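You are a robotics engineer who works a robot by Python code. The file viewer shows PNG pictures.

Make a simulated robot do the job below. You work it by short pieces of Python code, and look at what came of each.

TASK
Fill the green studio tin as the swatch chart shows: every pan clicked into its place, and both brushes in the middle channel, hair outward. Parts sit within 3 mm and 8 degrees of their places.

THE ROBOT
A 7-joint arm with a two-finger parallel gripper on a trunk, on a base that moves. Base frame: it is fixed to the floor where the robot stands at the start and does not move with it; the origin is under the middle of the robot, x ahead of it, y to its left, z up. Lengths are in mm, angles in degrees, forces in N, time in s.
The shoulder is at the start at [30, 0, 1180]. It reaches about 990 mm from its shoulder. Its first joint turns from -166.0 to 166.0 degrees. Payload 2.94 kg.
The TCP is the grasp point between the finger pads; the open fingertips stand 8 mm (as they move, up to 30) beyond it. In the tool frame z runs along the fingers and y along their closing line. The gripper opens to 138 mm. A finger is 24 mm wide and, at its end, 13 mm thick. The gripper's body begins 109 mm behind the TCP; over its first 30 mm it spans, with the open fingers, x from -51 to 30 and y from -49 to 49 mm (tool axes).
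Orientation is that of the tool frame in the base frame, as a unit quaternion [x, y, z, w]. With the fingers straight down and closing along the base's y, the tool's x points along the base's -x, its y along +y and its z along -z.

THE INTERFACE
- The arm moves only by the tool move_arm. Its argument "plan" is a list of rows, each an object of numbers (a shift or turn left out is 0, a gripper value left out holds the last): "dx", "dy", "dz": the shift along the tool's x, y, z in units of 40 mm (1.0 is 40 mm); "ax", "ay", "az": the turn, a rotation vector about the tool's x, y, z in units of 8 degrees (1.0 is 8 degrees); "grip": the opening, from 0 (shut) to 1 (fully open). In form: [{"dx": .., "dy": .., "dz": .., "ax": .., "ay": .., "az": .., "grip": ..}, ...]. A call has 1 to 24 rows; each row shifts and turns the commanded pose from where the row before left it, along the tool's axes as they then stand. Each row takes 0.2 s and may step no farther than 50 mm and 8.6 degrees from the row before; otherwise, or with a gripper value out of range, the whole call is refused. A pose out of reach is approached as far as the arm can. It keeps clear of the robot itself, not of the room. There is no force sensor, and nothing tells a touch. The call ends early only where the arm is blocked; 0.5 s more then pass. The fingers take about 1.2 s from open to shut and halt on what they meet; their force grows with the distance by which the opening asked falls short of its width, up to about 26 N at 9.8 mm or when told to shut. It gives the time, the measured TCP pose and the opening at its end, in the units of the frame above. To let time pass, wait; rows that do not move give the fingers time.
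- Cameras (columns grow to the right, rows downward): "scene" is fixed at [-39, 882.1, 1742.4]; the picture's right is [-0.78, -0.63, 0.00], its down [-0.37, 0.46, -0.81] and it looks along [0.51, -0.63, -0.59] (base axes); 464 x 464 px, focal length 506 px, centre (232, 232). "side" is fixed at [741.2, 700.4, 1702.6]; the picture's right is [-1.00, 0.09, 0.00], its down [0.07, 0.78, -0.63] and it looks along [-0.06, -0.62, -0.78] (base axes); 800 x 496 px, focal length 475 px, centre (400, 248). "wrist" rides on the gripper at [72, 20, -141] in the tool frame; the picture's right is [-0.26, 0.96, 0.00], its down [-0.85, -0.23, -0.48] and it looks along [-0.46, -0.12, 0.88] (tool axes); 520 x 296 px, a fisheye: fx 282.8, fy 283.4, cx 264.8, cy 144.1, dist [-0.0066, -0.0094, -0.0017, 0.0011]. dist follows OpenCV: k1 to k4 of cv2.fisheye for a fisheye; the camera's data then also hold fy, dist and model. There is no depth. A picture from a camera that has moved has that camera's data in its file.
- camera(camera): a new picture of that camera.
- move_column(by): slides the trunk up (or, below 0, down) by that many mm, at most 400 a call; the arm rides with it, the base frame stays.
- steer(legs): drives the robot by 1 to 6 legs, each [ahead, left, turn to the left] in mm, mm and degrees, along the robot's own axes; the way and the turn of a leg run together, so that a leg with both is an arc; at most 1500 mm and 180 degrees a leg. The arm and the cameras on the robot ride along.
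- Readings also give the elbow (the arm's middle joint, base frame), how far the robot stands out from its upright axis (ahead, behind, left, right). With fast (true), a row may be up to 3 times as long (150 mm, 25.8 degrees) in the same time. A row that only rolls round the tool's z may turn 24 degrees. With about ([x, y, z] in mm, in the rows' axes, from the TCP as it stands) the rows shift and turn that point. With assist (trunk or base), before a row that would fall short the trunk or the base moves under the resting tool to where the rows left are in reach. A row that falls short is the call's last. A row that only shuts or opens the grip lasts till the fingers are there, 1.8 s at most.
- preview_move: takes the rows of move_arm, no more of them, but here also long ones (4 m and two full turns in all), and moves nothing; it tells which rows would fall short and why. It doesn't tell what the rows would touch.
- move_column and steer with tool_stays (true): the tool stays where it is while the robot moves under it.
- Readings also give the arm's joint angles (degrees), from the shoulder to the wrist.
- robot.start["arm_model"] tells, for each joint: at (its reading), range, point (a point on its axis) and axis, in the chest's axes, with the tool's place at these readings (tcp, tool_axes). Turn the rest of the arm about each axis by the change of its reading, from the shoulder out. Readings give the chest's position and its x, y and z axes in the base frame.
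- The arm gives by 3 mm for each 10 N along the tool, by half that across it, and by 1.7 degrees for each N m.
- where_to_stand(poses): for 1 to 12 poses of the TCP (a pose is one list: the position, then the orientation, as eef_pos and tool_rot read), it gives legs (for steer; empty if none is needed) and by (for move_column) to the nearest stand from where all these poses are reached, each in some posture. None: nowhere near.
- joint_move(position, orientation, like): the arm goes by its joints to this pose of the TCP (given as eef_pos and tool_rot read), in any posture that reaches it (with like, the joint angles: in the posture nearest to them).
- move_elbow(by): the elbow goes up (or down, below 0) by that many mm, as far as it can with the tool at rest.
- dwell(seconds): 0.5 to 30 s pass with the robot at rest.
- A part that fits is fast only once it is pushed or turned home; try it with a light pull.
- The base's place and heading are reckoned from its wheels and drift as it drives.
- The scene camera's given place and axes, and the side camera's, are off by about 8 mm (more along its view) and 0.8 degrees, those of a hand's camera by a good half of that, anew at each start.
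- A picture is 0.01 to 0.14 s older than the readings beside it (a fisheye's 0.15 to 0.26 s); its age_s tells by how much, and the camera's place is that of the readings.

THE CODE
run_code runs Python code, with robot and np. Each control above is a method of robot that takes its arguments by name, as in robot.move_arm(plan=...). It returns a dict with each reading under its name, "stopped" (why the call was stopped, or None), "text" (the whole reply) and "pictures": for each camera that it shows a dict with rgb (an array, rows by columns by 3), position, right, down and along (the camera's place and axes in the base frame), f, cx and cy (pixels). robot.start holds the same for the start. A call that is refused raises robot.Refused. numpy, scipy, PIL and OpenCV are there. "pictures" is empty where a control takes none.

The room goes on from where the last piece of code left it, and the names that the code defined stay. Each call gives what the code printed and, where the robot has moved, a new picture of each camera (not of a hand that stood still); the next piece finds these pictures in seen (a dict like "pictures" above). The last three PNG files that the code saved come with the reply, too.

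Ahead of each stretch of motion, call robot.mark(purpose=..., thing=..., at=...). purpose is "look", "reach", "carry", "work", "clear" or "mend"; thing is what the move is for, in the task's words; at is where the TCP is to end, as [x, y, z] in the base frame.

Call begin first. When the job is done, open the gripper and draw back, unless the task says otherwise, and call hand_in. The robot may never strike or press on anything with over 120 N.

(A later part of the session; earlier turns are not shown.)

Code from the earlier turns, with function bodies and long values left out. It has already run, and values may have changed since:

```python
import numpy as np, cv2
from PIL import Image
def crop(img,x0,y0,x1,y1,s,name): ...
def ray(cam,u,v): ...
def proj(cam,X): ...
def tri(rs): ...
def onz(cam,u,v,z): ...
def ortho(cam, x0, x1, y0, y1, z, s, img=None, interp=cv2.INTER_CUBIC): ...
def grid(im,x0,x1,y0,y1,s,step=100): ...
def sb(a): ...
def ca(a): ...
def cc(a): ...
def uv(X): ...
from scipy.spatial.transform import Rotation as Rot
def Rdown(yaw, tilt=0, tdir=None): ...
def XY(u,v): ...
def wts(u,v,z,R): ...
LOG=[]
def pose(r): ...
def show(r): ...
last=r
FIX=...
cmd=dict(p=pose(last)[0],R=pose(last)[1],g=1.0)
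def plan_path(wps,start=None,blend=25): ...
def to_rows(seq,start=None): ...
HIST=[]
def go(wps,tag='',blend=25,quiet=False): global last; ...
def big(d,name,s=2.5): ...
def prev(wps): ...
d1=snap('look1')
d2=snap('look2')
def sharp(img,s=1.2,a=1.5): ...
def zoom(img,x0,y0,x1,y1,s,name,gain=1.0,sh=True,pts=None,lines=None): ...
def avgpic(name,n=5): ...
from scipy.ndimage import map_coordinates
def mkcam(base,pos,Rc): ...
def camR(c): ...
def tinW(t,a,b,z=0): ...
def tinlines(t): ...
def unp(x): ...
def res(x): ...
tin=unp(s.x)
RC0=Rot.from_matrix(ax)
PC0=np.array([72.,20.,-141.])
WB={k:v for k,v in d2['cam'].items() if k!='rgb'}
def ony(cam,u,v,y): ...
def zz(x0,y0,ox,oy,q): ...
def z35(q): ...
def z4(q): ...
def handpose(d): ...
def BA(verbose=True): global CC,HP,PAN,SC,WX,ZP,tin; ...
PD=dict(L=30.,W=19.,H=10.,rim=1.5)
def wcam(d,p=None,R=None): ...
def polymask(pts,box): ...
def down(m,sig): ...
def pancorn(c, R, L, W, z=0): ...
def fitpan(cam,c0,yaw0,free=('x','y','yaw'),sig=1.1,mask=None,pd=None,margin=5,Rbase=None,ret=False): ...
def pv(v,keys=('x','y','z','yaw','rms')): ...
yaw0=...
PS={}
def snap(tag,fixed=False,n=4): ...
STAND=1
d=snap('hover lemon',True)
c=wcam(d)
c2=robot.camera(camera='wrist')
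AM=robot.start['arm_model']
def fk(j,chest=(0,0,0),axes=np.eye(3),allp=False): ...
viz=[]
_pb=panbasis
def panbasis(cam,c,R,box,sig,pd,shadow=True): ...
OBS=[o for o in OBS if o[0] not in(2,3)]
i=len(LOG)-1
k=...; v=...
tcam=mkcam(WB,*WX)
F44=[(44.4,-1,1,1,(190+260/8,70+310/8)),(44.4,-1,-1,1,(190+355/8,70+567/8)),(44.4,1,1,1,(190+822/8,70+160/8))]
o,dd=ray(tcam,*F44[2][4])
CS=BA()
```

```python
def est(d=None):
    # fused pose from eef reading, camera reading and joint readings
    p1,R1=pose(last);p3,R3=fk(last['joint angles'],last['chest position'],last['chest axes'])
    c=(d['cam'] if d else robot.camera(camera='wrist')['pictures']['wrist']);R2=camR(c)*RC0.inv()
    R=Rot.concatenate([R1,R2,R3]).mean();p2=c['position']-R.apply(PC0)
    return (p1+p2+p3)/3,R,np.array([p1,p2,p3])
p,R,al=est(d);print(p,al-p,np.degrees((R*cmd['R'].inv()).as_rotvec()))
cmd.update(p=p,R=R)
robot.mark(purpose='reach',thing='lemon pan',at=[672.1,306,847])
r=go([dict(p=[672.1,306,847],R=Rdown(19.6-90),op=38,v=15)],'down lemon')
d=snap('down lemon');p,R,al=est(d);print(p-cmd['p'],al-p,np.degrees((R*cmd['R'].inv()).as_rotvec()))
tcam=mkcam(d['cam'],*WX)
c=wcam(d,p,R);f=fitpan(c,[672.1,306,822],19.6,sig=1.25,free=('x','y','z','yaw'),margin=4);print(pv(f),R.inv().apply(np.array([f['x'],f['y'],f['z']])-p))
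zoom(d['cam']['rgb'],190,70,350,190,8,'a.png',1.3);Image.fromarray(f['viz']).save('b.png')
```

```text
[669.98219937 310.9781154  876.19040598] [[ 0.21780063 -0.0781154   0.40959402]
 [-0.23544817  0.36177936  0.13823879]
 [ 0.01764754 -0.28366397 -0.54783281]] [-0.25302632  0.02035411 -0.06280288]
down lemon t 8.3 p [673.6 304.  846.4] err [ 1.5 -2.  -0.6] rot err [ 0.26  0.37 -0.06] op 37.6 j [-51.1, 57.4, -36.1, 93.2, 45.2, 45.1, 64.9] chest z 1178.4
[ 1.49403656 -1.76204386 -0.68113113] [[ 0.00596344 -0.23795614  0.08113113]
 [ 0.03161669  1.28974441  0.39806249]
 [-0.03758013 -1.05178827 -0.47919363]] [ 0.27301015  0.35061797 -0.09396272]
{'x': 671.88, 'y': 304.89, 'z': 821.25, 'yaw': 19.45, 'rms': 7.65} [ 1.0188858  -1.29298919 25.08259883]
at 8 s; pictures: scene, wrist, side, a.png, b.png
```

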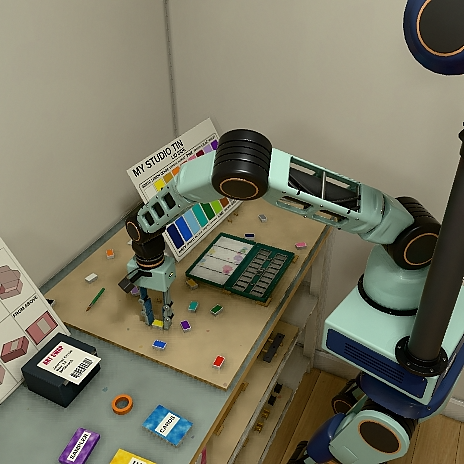

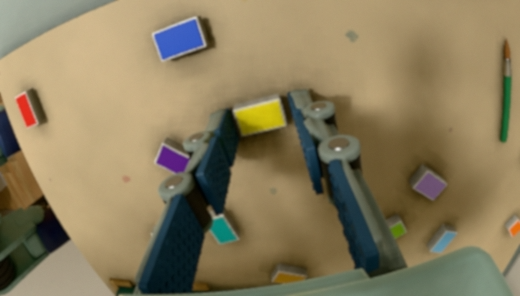

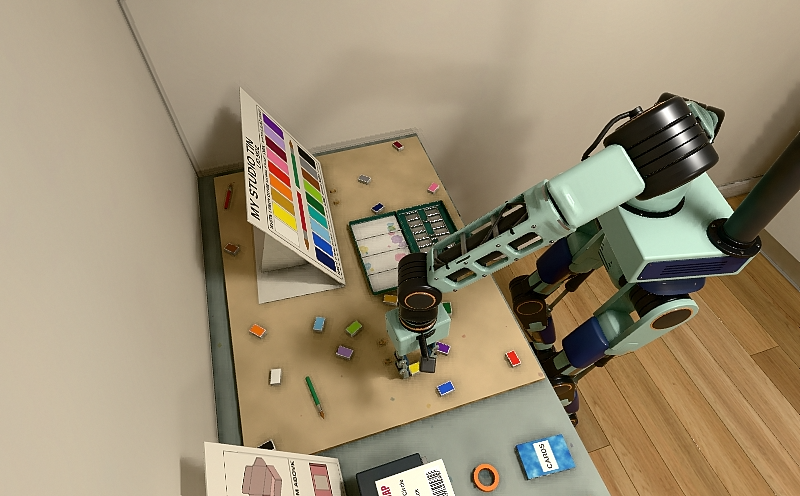

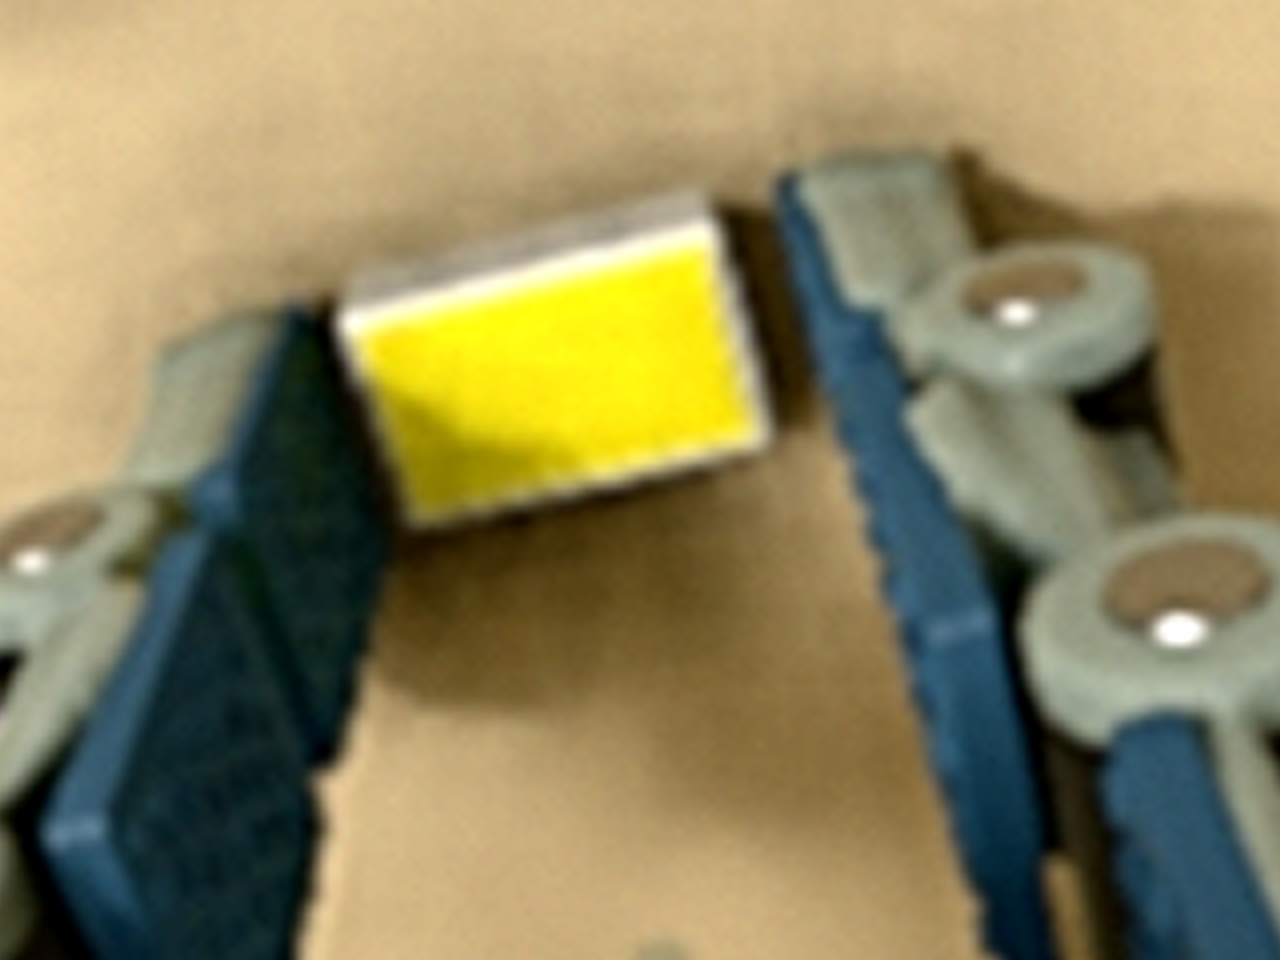

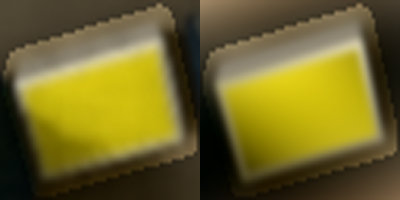

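```python
def toTin(X,t=None):
    t=t or tin;y=np.radians(t['yaw']);d=np.array(X)-t['c']
    return np.array([-d[0]*np.sin(y)+d[1]*np.cos(y),d[0]*np.cos(y)+d[1]*np.sin(y),d[2]])
for n,a,b in (('post near',(200+530/6,365/6),(200+577/6,100+587/6)),('post far',(200+625/6,338/6),(200+655/6,100+567/6)),('saddle',(200+575/6,340/6),(200+610/6,100+552/6)),('wall corner',(200+232/6,822/6),(200+312/6,100+885/6)),('plate corner',(200+335/6,682/6),(200+388/6,100+768/6))):
    X,e=tri([ray(CS[2],*a),ray(CS[3],*b)]);print(n,toTin(X).round(1),np.round(e,2))
for n,q in (('clip1 near',(150+622/6,328/6)),('clip1 far',(150+728/6,298/6)),('clip1 saddle',(150+670/6,300/6)),('clip2 near',(150+735/6,703/6)),('clip2 far',(150+832/6,680/6)),('clip2 saddle',(150+785/6,672/6)),('mid',(150+812/6,795/6)),('clip3 near',(200+494/6,100+305/6)),('clip3 far',(200+586/6,100+288/6)),('clip3 saddle',(200+538/6,100+272/6)),('wall corner L',(150+27/6,95/6))):
    print(n,[toTin(onz(CS[3],*q,tin['c'][2]+h)).round(1).tolist() for h in(-3,0,3,6)])
def tortho(cam,a0,a1,b0,b1,z,s,t=None):
    t=t or tin;W=int((a1-a0)*s);H=int((b1-b0)*s)
    A,B=np.meshgrid(a1-(np.arange(W)+.5)/s,b1-(np.arange(H)+.5)/s)
    uv_=proj(cam,tinW(t,A.ravel(),B.ravel(),z)).astype(np.float32)
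    return cv2.remap(cam['rgb'],uv_[:,0].reshape(H,W),uv_[:,1].reshape(H,W),cv2.INTER_CUBIC)
c3=CS[3]|{'rgb':sharp(d2['cam']['rgb'])}
Image.fromarray(np.clip(tortho(c3,20,115,-50,50,0,12)*1.3,0,255).astype(np.uint8)).save('a.png')
import matplotlib
```

```text
post near [-59.7  -5.6   5.7] [0.28 0.28]
post far [-59.2   5.8   6.1] [0.15 0.15]
saddle [-59.    0.2   0.9] [0.2 0.2]
wall corner [-107.7  -58.6    7.3] [0.2 0.2]
plate corner [-96.8 -42.3  -4.7] [0.56 0.56]
clip1 near [[58.4, -6.7, -3.0], [58.9, -6.4, 0.0], [59.4, -6.1, 3.0], [59.9, -5.8, 6.0]]
clip1 far [[58.5, 5.7, -3.0], [59.0, 5.7, 0.0], [59.5, 5.8, 3.0], [59.9, 5.9, 6.0]]
clip1 saddle [[60.0, -0.6, -3.0], [60.5, -0.4, 0.0], [60.9, -0.3, 3.0], [61.4, -0.1, 6.0]]
clip2 near [[10.8, -6.5, -3.0], [12.0, -6.3, 0.0], [13.3, -6.0, 3.0], [14.5, -5.7, 6.0]]
clip2 far [[10.6, 5.5, -3.0], [11.8, 5.6, 0.0], [13.1, 5.7, 3.0], [14.3, 5.8, 6.0]]
clip2 saddle [[13.1, 0.3, -3.0], [14.3, 0.5, 0.0], [15.5, 0.6, 3.0], [16.7, 0.8, 6.0]]
mid [[-3.7, -0.5, -3.0], [-2.3, -0.3, 0.0], [-0.8, -0.2, 3.0], [0.7, 0.0, 6.0]]
clip3 near [[-18.4, -6.5, -3.0], [-16.7, -6.2, 0.0], [-15.0, -6.0, 3.0], [-13.3, -5.7, 6.0]]
clip3 far [[-19.1, 5.5, -3.0], [-17.4, 5.6, 0.0], [-15.7, 5.7, 3.0], [-14.0, 5.8, 6.0]]
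clip3 saddle [[-15.2, 0.1, -3.0], [-13.5, 0.3, 0.0], [-11.9, 0.4, 3.0], [-10.2, 0.6, 6.0]]
wall corner L [[106.7, -63.4, -3.0], [106.4, -62.3, 0.0], [106.1, -61.1, 3.0], [105.8, -59.9, 6.0]]
Traceback (most recent call last):
  File "code20", line 16, in <module>
    import matplotlib
ModuleNotFoundError: No module named 'matplotlib'
at 8 s; pictures: a.png
```

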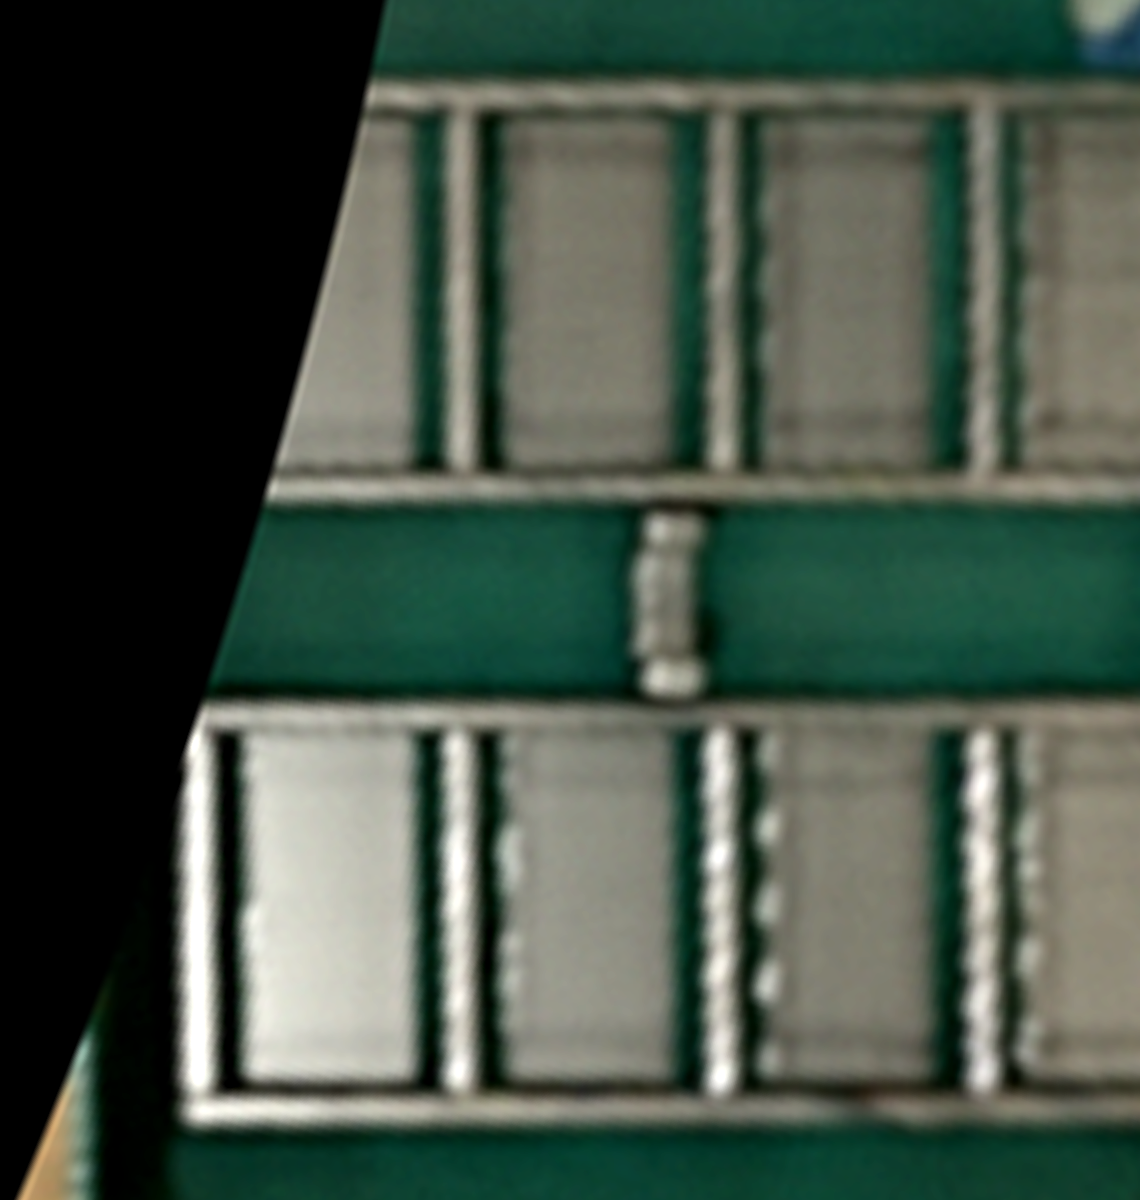

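```python
SLOT={k:(4-i,1) for i,k in enumerate('white lemon ochre orange red pink crimson lilac violet'.split())}
SLOT.update({k:(4-i,-1) for i,k in enumerate('navy blue sky teal green lime brown grey black'.split())})
def slotW(k,z=0): 
    i,s=SLOT[k];return tinW(tin,i*tin['pitch'],s*(tin['bi']+tin['bo'])/2,z)[0]
def run(seq,tag='',quiet=False):
    global last
    while seq:
        part,seq=seq[:24],seq[24:]
        r=robot.move_arm(plan=to_rows(part));last=r
        cmd.update(p=part[-1][0].copy(),R=part[-1][1],g=part[-1][2])
        if r['stopped']:
            print('STOPPED',r['text']);p,R=pose(r);cmd.update(p=p,R=R);raise RuntimeError('stopped')
    p,R=pose(r);e=p-cmd['p'];er=np.degrees((R*cmd['R'].inv()).as_rotvec())
    HIST.append((tag,cmd['p'].copy(),cmd['R'],r['eef_pos'],r['tool_rot'],r['opening'],r['joint angles'],r['chest position']))
    if not quiet: print(tag,'t',r['clock'],'p',p,'err',e.round(1),'rot',er.round(2),'op',r['opening'],'j',np.round(r['joint angles']).astype(int).tolist(),'cz',r['chest position'][2])
    return r
def chain(*items):
    """items: lists of waypoints, or a number (grip-only row, mm)"""
    st=dict(cmd);seq=[]
    for it in items:
        if isinstance(it,(int,float)): s=[(st['p'].copy(),st['R'],it/138.)]
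        else: s=plan_path(it,start=st)
        seq+=s;st=dict(p=s[-1][0].copy(),R=s[-1][1],g=s[-1][2])
    return seq
p0=cmd['p'].copy()
run(chain([dict(p=p0+[0,0,1.3],op=34)],26),'grip lemon')
d=snap('grip lemon');p,R,al=est(d);print(p-cmd['p'])
zoom(d['cam']['rgb'],190,70,350,190,8,'a.png',1.3)
tcam=mkcam(d['cam'],*WX)
# tool frame flipped so that z is up: X=tool x, Y=-tool y, Z=-tool z
FL=Rot.from_euler('x',180,degrees=True)
def flipcam(d): return mkcam(d['cam'],FL.apply(WX[0]),FL*WX[1])
f=fitpan(flipcam(d),[1,0,-26],90,sig=1.25,free=('x','y','z','yaw'),margin=2);print(pv(f));Image.fromarray(f['viz']).save('b.png')
```

```text
grip lemon t 8.7 p [673.6 304.2 847.7] err [ 1.5 -1.8 -0.6] rot [ 0.29  0.21 -0.06] op 29.9 j [-51, 57, -36, 93, 45, 45, 65] cz 1178.4
[ 1.59649016 -1.28743549 -0.71847528]
{'x': 1.03, 'y': 1.35, 'z': -25.58, 'yaw': 89.72, 'rms': 9.23}
at 9 s; pictures: scene, wrist, side, a.png, b.png
```

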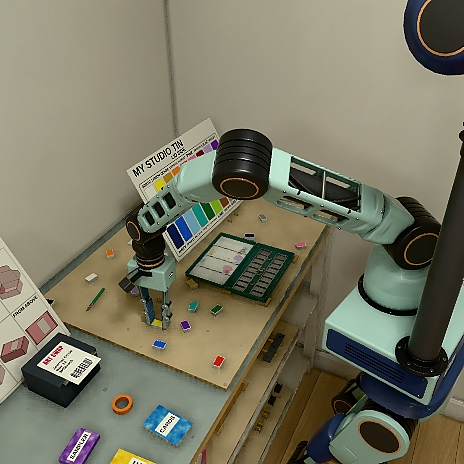

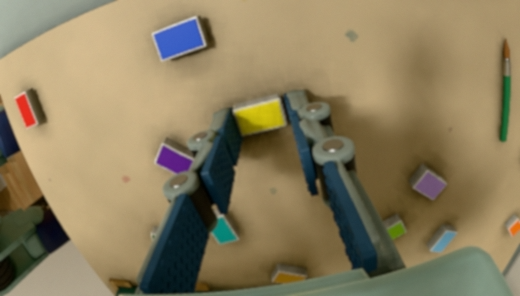

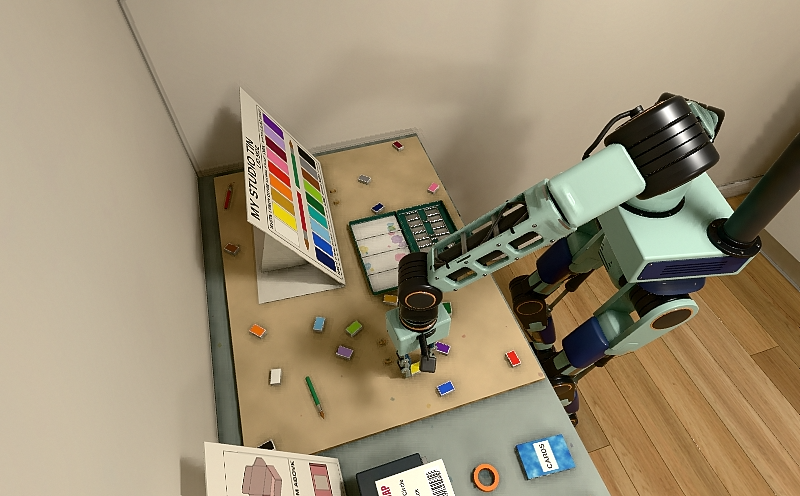

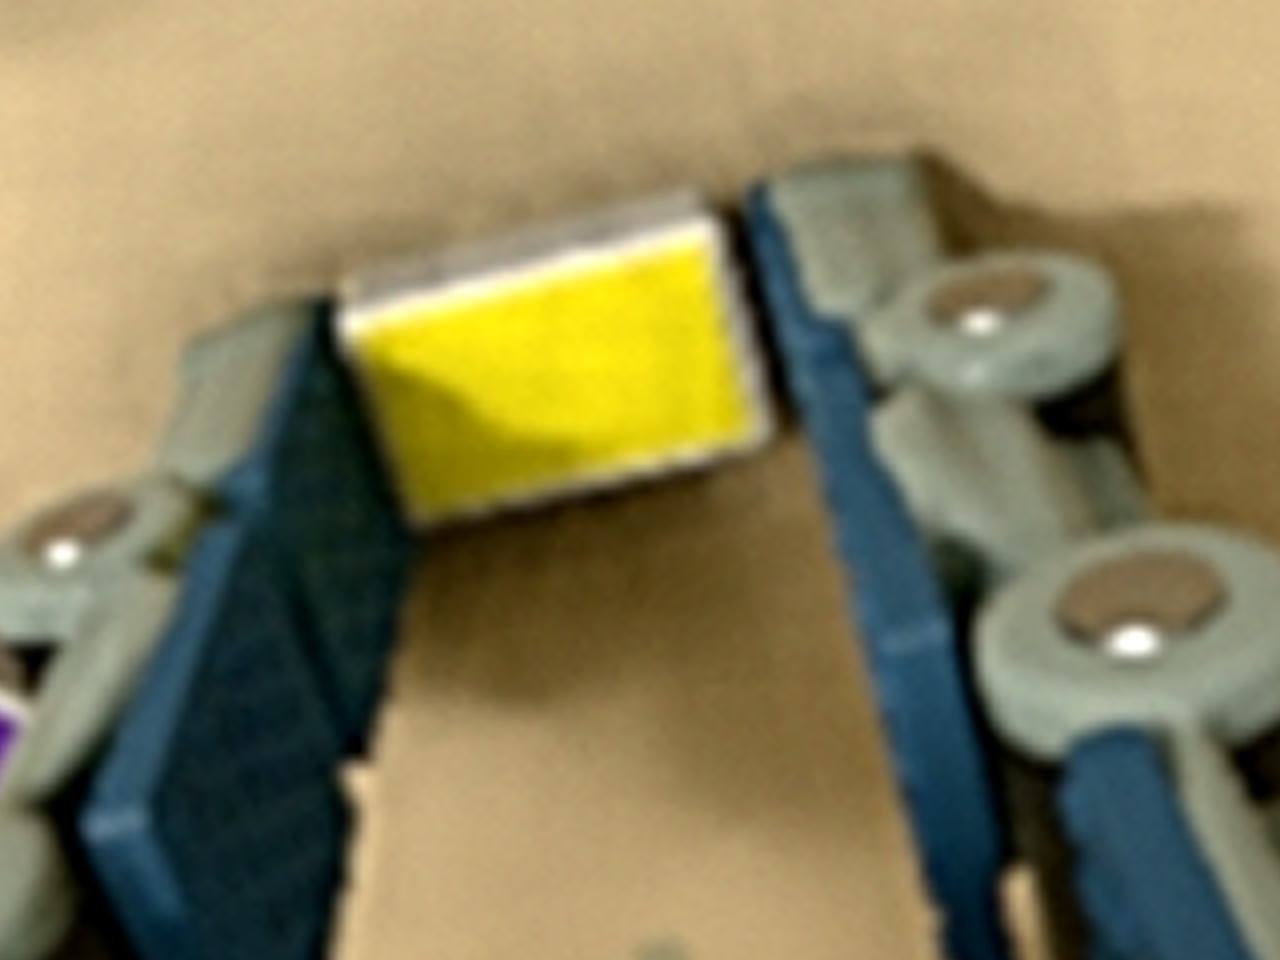

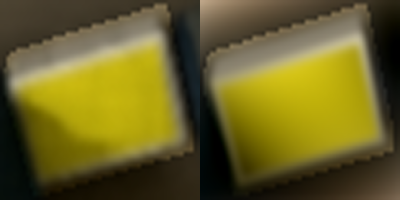

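```python
for i in range(3):
    c=robot.camera(camera='wrist');w=c['pictures']['wrist'];print(c['text'],c['taken'],w['age_s'],w['position'])
zoom(w['rgb'],190,70,350,190,8,'a.png',1.3)
print(last['text'])
```

```text
taken  0.185 [669.3 380.2 989.4]
taken  0.185 [669.3 380.2 989.4]
taken  0.185 [669.3 380.2 989.4]
clock: 8.7
eef_pos: [673.6, 304.2, 847.7]
tool_rot: [0.577, 0.817, 0.001, -0.003]
opening: 29.9
joint angles: [-51.1, 57.2, -36.1, 93.3, 45.2, 45.1, 64.9]
elbow: [413.3, 301.5, 1350.9]
joints allow a turn about the tool's z of: [120.0, -310.0]
trunk travel left (down, up): [-400.0, 54.0]
robot x, y, heading: [161.8, 66.5, 0.6]
stands out: [564.0, 283.0, 332.0, 283.0]
chest position: [165.2, 66.7, 1178.4]
chest axes: [[1.0, 0.0028, 0.0], [-0.0028, 1.0, 0.0], [0.0, 0.0, 1.0]]
at 9 s; pictures: a.png
```

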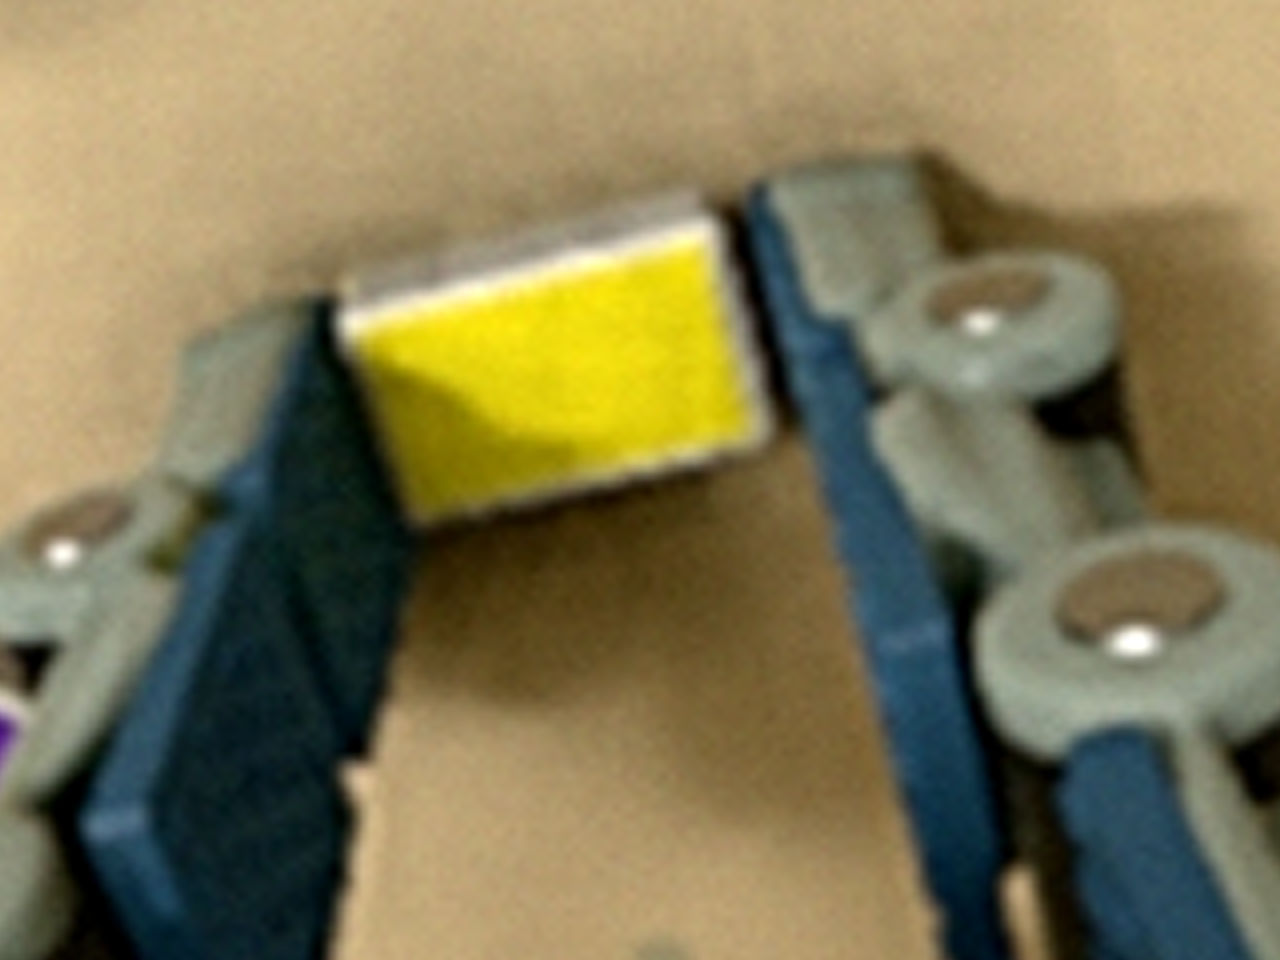

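```python
cmd['p']=cmd['p']-[-0.7,1.5,4.2]
YAWP=tin['yaw']-90
tg=slotW('lemon')+[0,0,36+10]
robot.mark(purpose='carry',thing='lemon pan',at=slotW('lemon',36).tolist())
p0=cmd['p'].copy()
run(chain([dict(p=p0+[0,0,25],v=25),dict(p=p0+[-12,-45,42]),dict(p=tg+[8,35,15],R=Rdown(YAWP)),dict(p=tg,v=25),dict(n=1.5)]),'hover slot')
d=snap('hover slot lemon');p,R,al=est(d);print(p-cmd['p'],al-p)
c=wcam(d,p,R)
zoom(d['cam']['rgb'],150,20,400,260,5,'a.png',1.4,lines=[proj(c,L) for L in tinlines(tin)])
zoom(d['cam']['rgb'],190,70,350,190,8,'b.png',1.3)
f=fitpan(flipcam(d),[1,0,-26],90,sig=1.25,free=('x','y','z','yaw'),margin=2);print(pv(f));Image.fromarray(f['viz']).save('c.png')
```

```text
hover slot t 10.8 p [603.3  53.6 867.4] err [-0.9 -0.2  2.2] rot [ 0.25 -0.05  0.24] op 29.9 j [-28, 43, -36, 120, 50, 32, 32] cz 1179.9
[-0.02982846  0.09170382  1.15064617] [[-0.86354915 -0.29195435  1.07939843]
 [ 0.18664524  0.89867192 -0.6606072 ]
 [ 0.67690392 -0.60671756 -0.41879123]]
{'x': 0.58, 'y': 0.44, 'z': -26.78, 'yaw': 90.42, 'rms': 9.97}
at 11 s; pictures: scene, wrist, side, a.png, b.png, c.png
```

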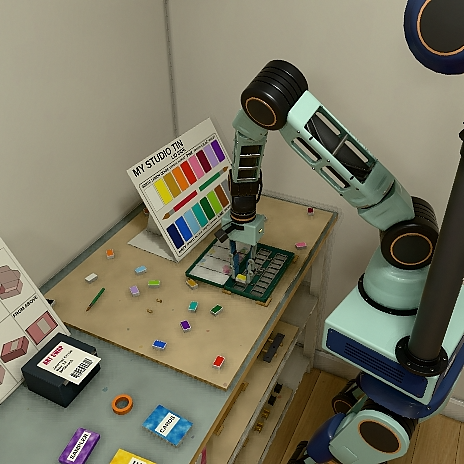

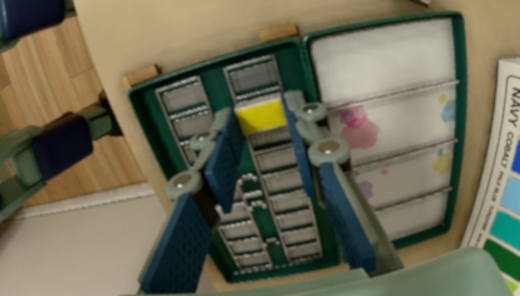

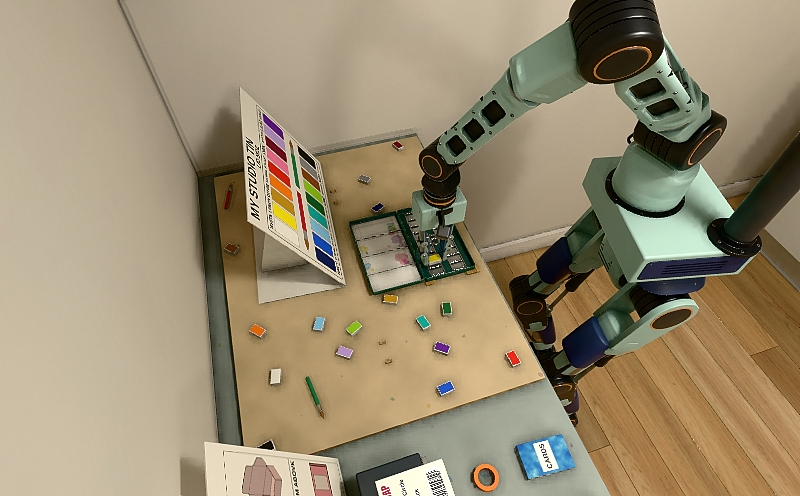

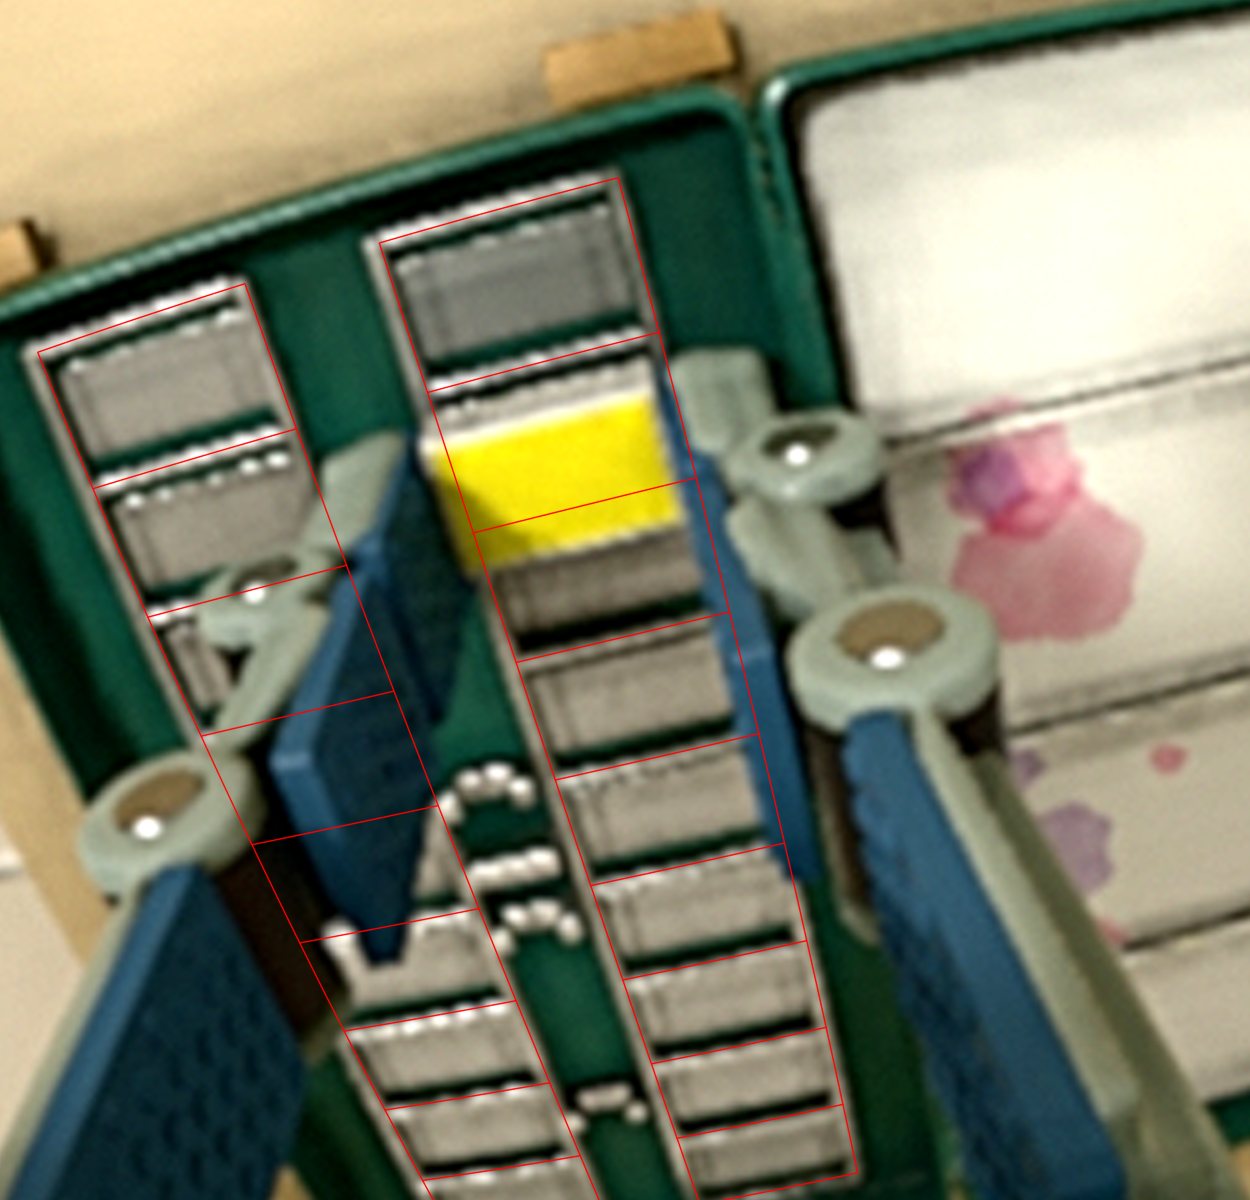

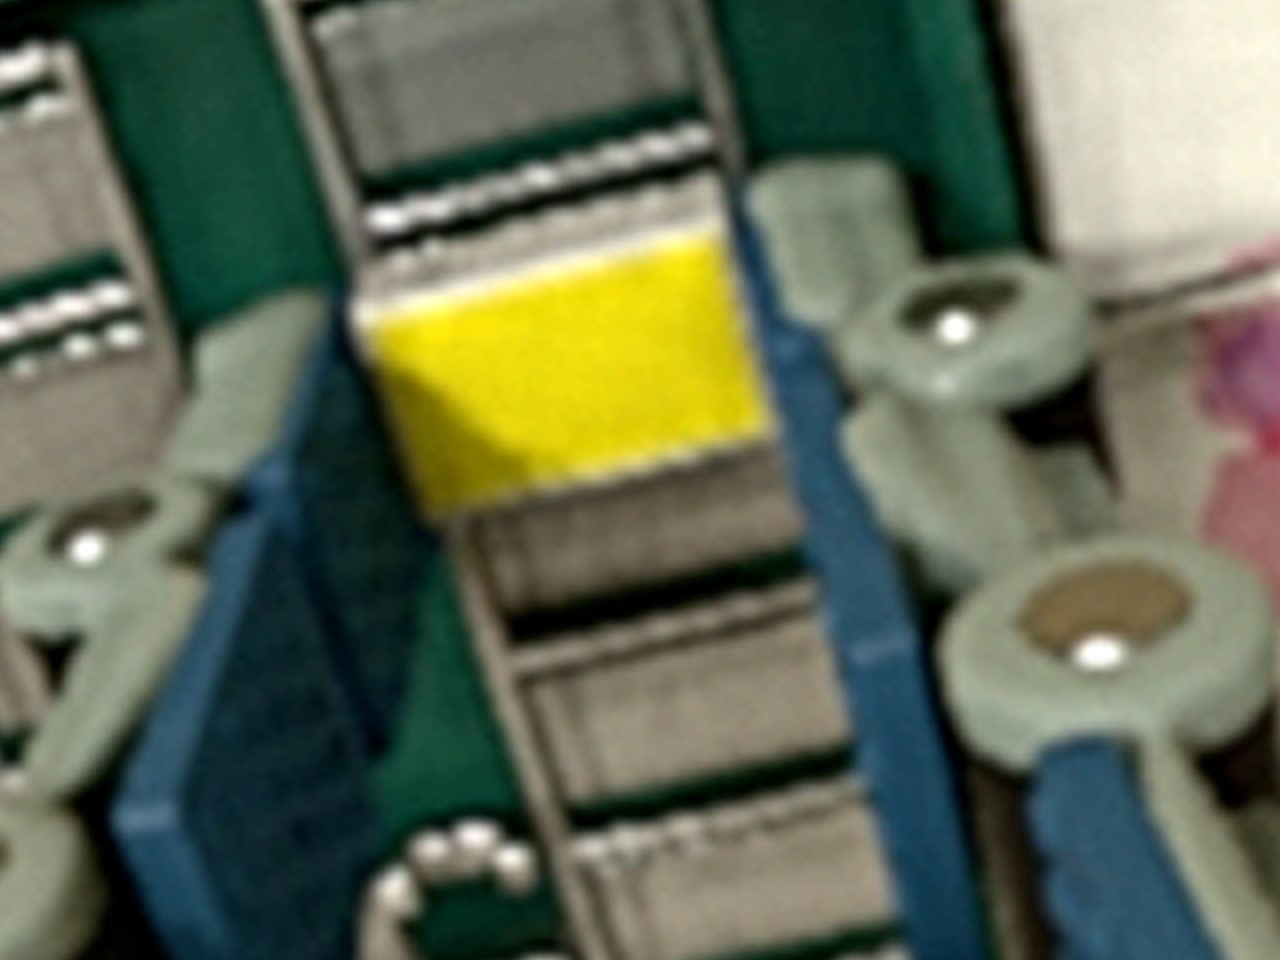

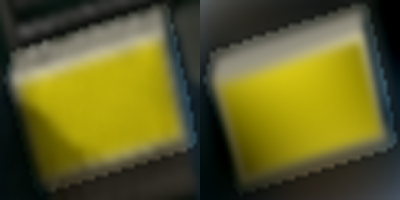

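```python
SC['rgb']=avgpic('side',3)['rgb']
X=onz(SC,422,322,ZP);print(X)
f=fitpan(SC,X,-60,sig=.5,margin=3);print('teal',pv(f));PS['teal_old']=PS['teal'];PS['teal']=f
for k in yaw0:
    if k in('lemon','teal'):continue
    f=fitpan(SC,list(PAN[k])+[ZP],PS[k]['yaw'],sig=.5,margin=3);print(k,pv(f),np.round([f['x']-PAN[k][0],f['y']-PAN[k][1],f['yaw']-PS[k]['yaw']],1));PS[k]=f
print([f['tag'] for f in FIX])
ims=[zoom(f['scene']['rgb'],140,220,300,350,4,None,1.2,sh=False) for f in FIX[1:]]
ims+=[np.zeros_like(ims[0])]*(len(ims)%2)
Image.fromarray(np.vstack([np.hstack(ims[i:i+2]) for i in range(0,len(ims),2)])).save('a.png')
```

```text
[648.72149033 207.57138563 821.76553315]
teal {'x': 646.88, 'y': 206.32, 'z': 821.77, 'yaw': -64.17, 'rms': 14.35}
crimson {'x': 649.54, 'y': -367.67, 'z': 821.77, 'yaw': -55.46, 'rms': 18.52} [-0.1 -0.3  0.1]
grey {'x': 750.75, 'y': -238.1, 'z': 821.77, 'yaw': -32.45, 'rms': 15.76} [ 0.3 -0.3 -0.4]
pink {'x': 568.67, 'y': -176.81, 'z': 821.77, 'yaw': 52.27, 'rms': 14.46} [-3.  11.8  0.8]
navy {'x': 721.3, 'y': -130.46, 'z': 821.77, 'yaw': 39.93, 'rms': 13.19} [-0.1 -0.   0.1]
ochre {'x': 710.58, 'y': 143.53, 'z': 821.77, 'yaw': -13.52, 'rms': 19.43} [-0.1 -0.1 -0. ]
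green {'x': 591.97, 'y': 177.34, 'z': 821.77, 'yaw': 88.2, 'rms': 14.61} [-0.1  0.3 -0. ]
orange {'x': 992.32, 'y': 195.49, 'z': 821.77, 'yaw': -33.89, 'rms': 11.9} [-0.4 -0.  -0. ]
sky {'x': 865.28, 'y': 190.64, 'z': 821.77, 'yaw': 76.63, 'rms': 12.16} [ 0.1 -0.3 -0.2]
lime {'x': 792.73, 'y': 206.86, 'z': 821.77, 'yaw': 40.12, 'rms': 10.65} [-0.  -0.1 -0.3]
lilac {'x': 813.13, 'y': 260.28, 'z': 821.77, 'yaw': -24.64, 'rms': 14.6} [ 0.  -0.2  0. ]
violet {'x': 615.81, 'y': 268.51, 'z': 821.77, 'yaw': -25.86, 'rms': 20.44} [-0.1 -0.1  0.3]
red {'x': 476.85, 'y': 303.91, 'z': 821.77, 'yaw': -73.44, 'rms': 18.38} [-0.2  0.2  0. ]
blue {'x': 621.03, 'y': 352.79, 'z': 821.77, 'yaw': 18.92, 'rms': 20.09} [ 0.2 -0.   0.2]
white {'x': 948.15, 'y': 299.38, 'z': 821.77, 'yaw': 89.95, 'rms': 12.92} [ 0.2 -0.  -0.1]
brown {'x': 1073.59, 'y': -29.87, 'z': 821.77, 'yaw': -30.77, 'rms': 10.48} [ 0.1  0.1 -0.7]
['start', 'stand', 'look1', 'look2', 'hover lemon']
at 11 s; pictures: a.png
```

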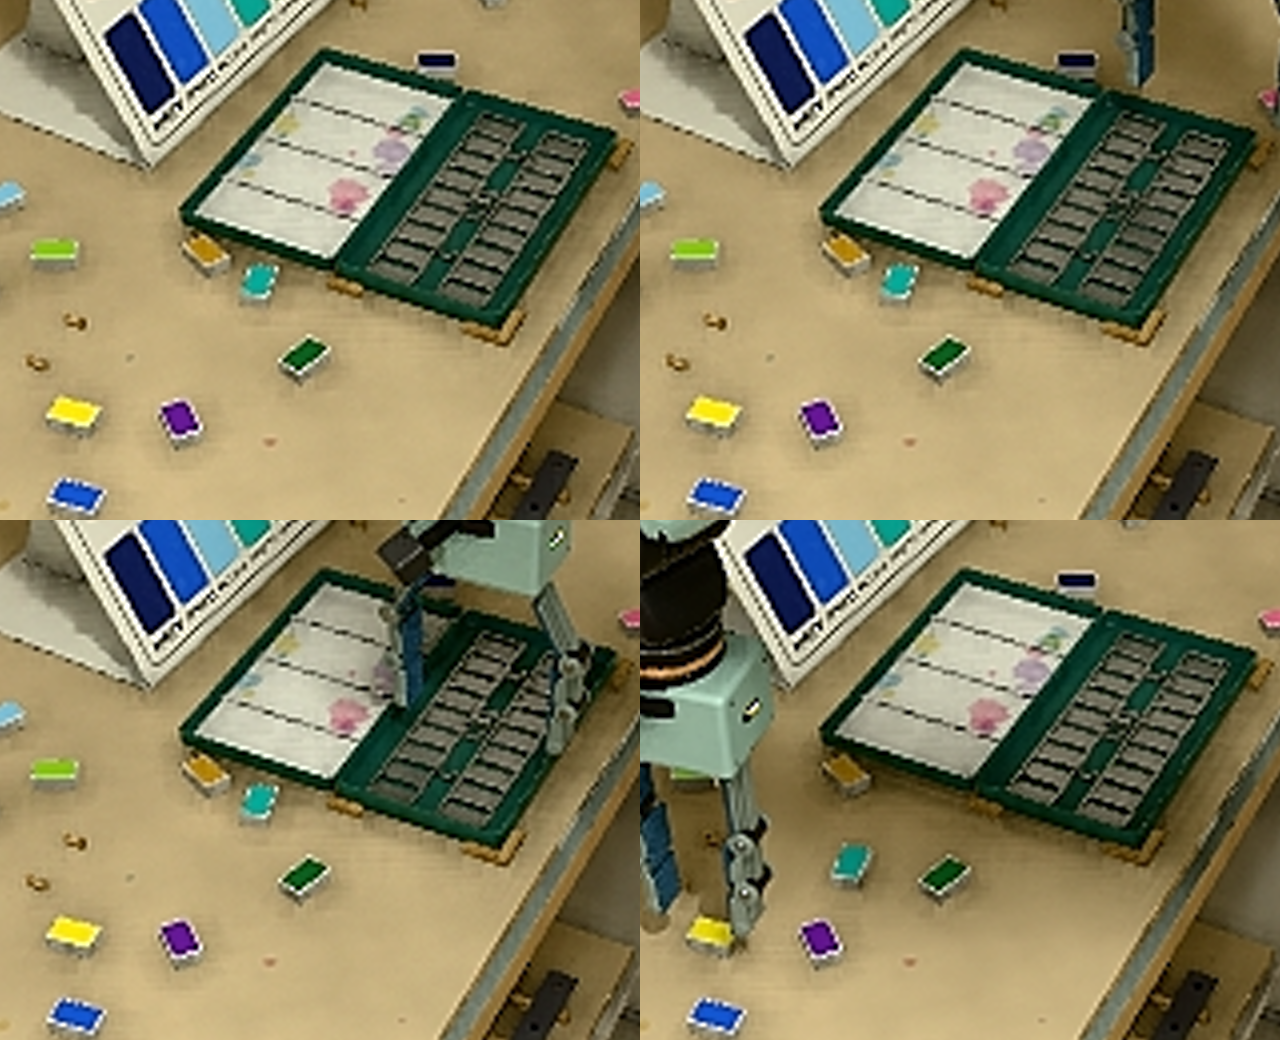

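```python
def plot(curves,name,xr,yr=(0,255),size=(1300,400),vl=()):
    im=np.full((size[1],size[0],3),255,np.uint8)
    fx=lambda x:(np.array(x)-xr[0])/(xr[1]-xr[0])*size[0]
    for x in vl: cv2.line(im,(int(fx(x)),0),(int(fx(x)),size[1]),(180,180,180),1)
    for x in range(int(np.ceil(min(xr)/5))*5,int(max(xr)),5): cv2.putText(im,str(x),(int(fx(x))-8,size[1]-5),0,.4,(0,0,0),1);cv2.line(im,(int(fx(x)),size[1]-25),(int(fx(x)),size[1]-18),(0,0,0),1)
    for (x,y),col in zip(curves,[(255,0,0),(0,150,0),(0,0,255),(200,0,200),(0,0,0)]):
        q=np.stack([fx(x),size[1]-(np.array(y)-yr[0])/(yr[1]-yr[0])*size[1]],1);cv2.polylines(im,[np.round(q*16).astype(np.int32)],False,col,1,cv2.LINE_AA,4)
    if name: Image.fromarray(im).save(name)
    return im
def samp(cam,X,ch=0):
    q=proj(cam,X.reshape(-1,3));return map_coordinates(cam['rgb'][...,ch].astype(float),[q[:,1],q[:,0]],order=3,mode='nearest').reshape(X.shape[:-1])
c3=CS[3]|{'rgb':d2['cam']['rgb']};c2=CS[2]|{'rgb':d1['cam']['rgb']}
a=np.arange(0,105,.1);ims=[]
def profa(cam,a,s,ch=0): A,B=np.meshgrid(a,s*np.linspace(17,35,30));return samp(cam,tinW(tin,A,B),ch).mean(0)
vl=[(k-4.5)*tin['pitch'] for k in range(10)]
ims.append(plot([(a,profa(c3,a,-1)),(a,profa(c3,a,1))],None,(0,105),vl=vl))
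ims.append(plot([(-a,profa(c2,-a,-1)),(-a,profa(c2,-a,1))],None,(-105,0),vl=vl))
b=np.arange(-50,50,.1)
def profb(cam,b,a0): B,A=np.meshgrid(b,a0+np.linspace(-4,4,20));return samp(cam,tinW(tin,A,B)).mean(0)
ims.append(plot([(b,profb(c3,b,67)),(b,profb(c3,b,45)),(b,profb(c2,b,-43)),(b,profb(c,b,89))],None,(-50,50),vl=[-tin['bo'],-tin['bi'],tin['bi'],tin['bo']]))
Image.fromarray(np.vstack(ims)).save('a.png')
print(toTin(c3['position']),toTin(c2['position']),toTin(c['position']))
```

```text
[ 89.07711709  10.58115232 186.46735621] [-16.97577047 -10.4627612  208.0209756 ] [130.56667844  45.43125636 183.78767792]
at 11 s; pictures: a.png
```

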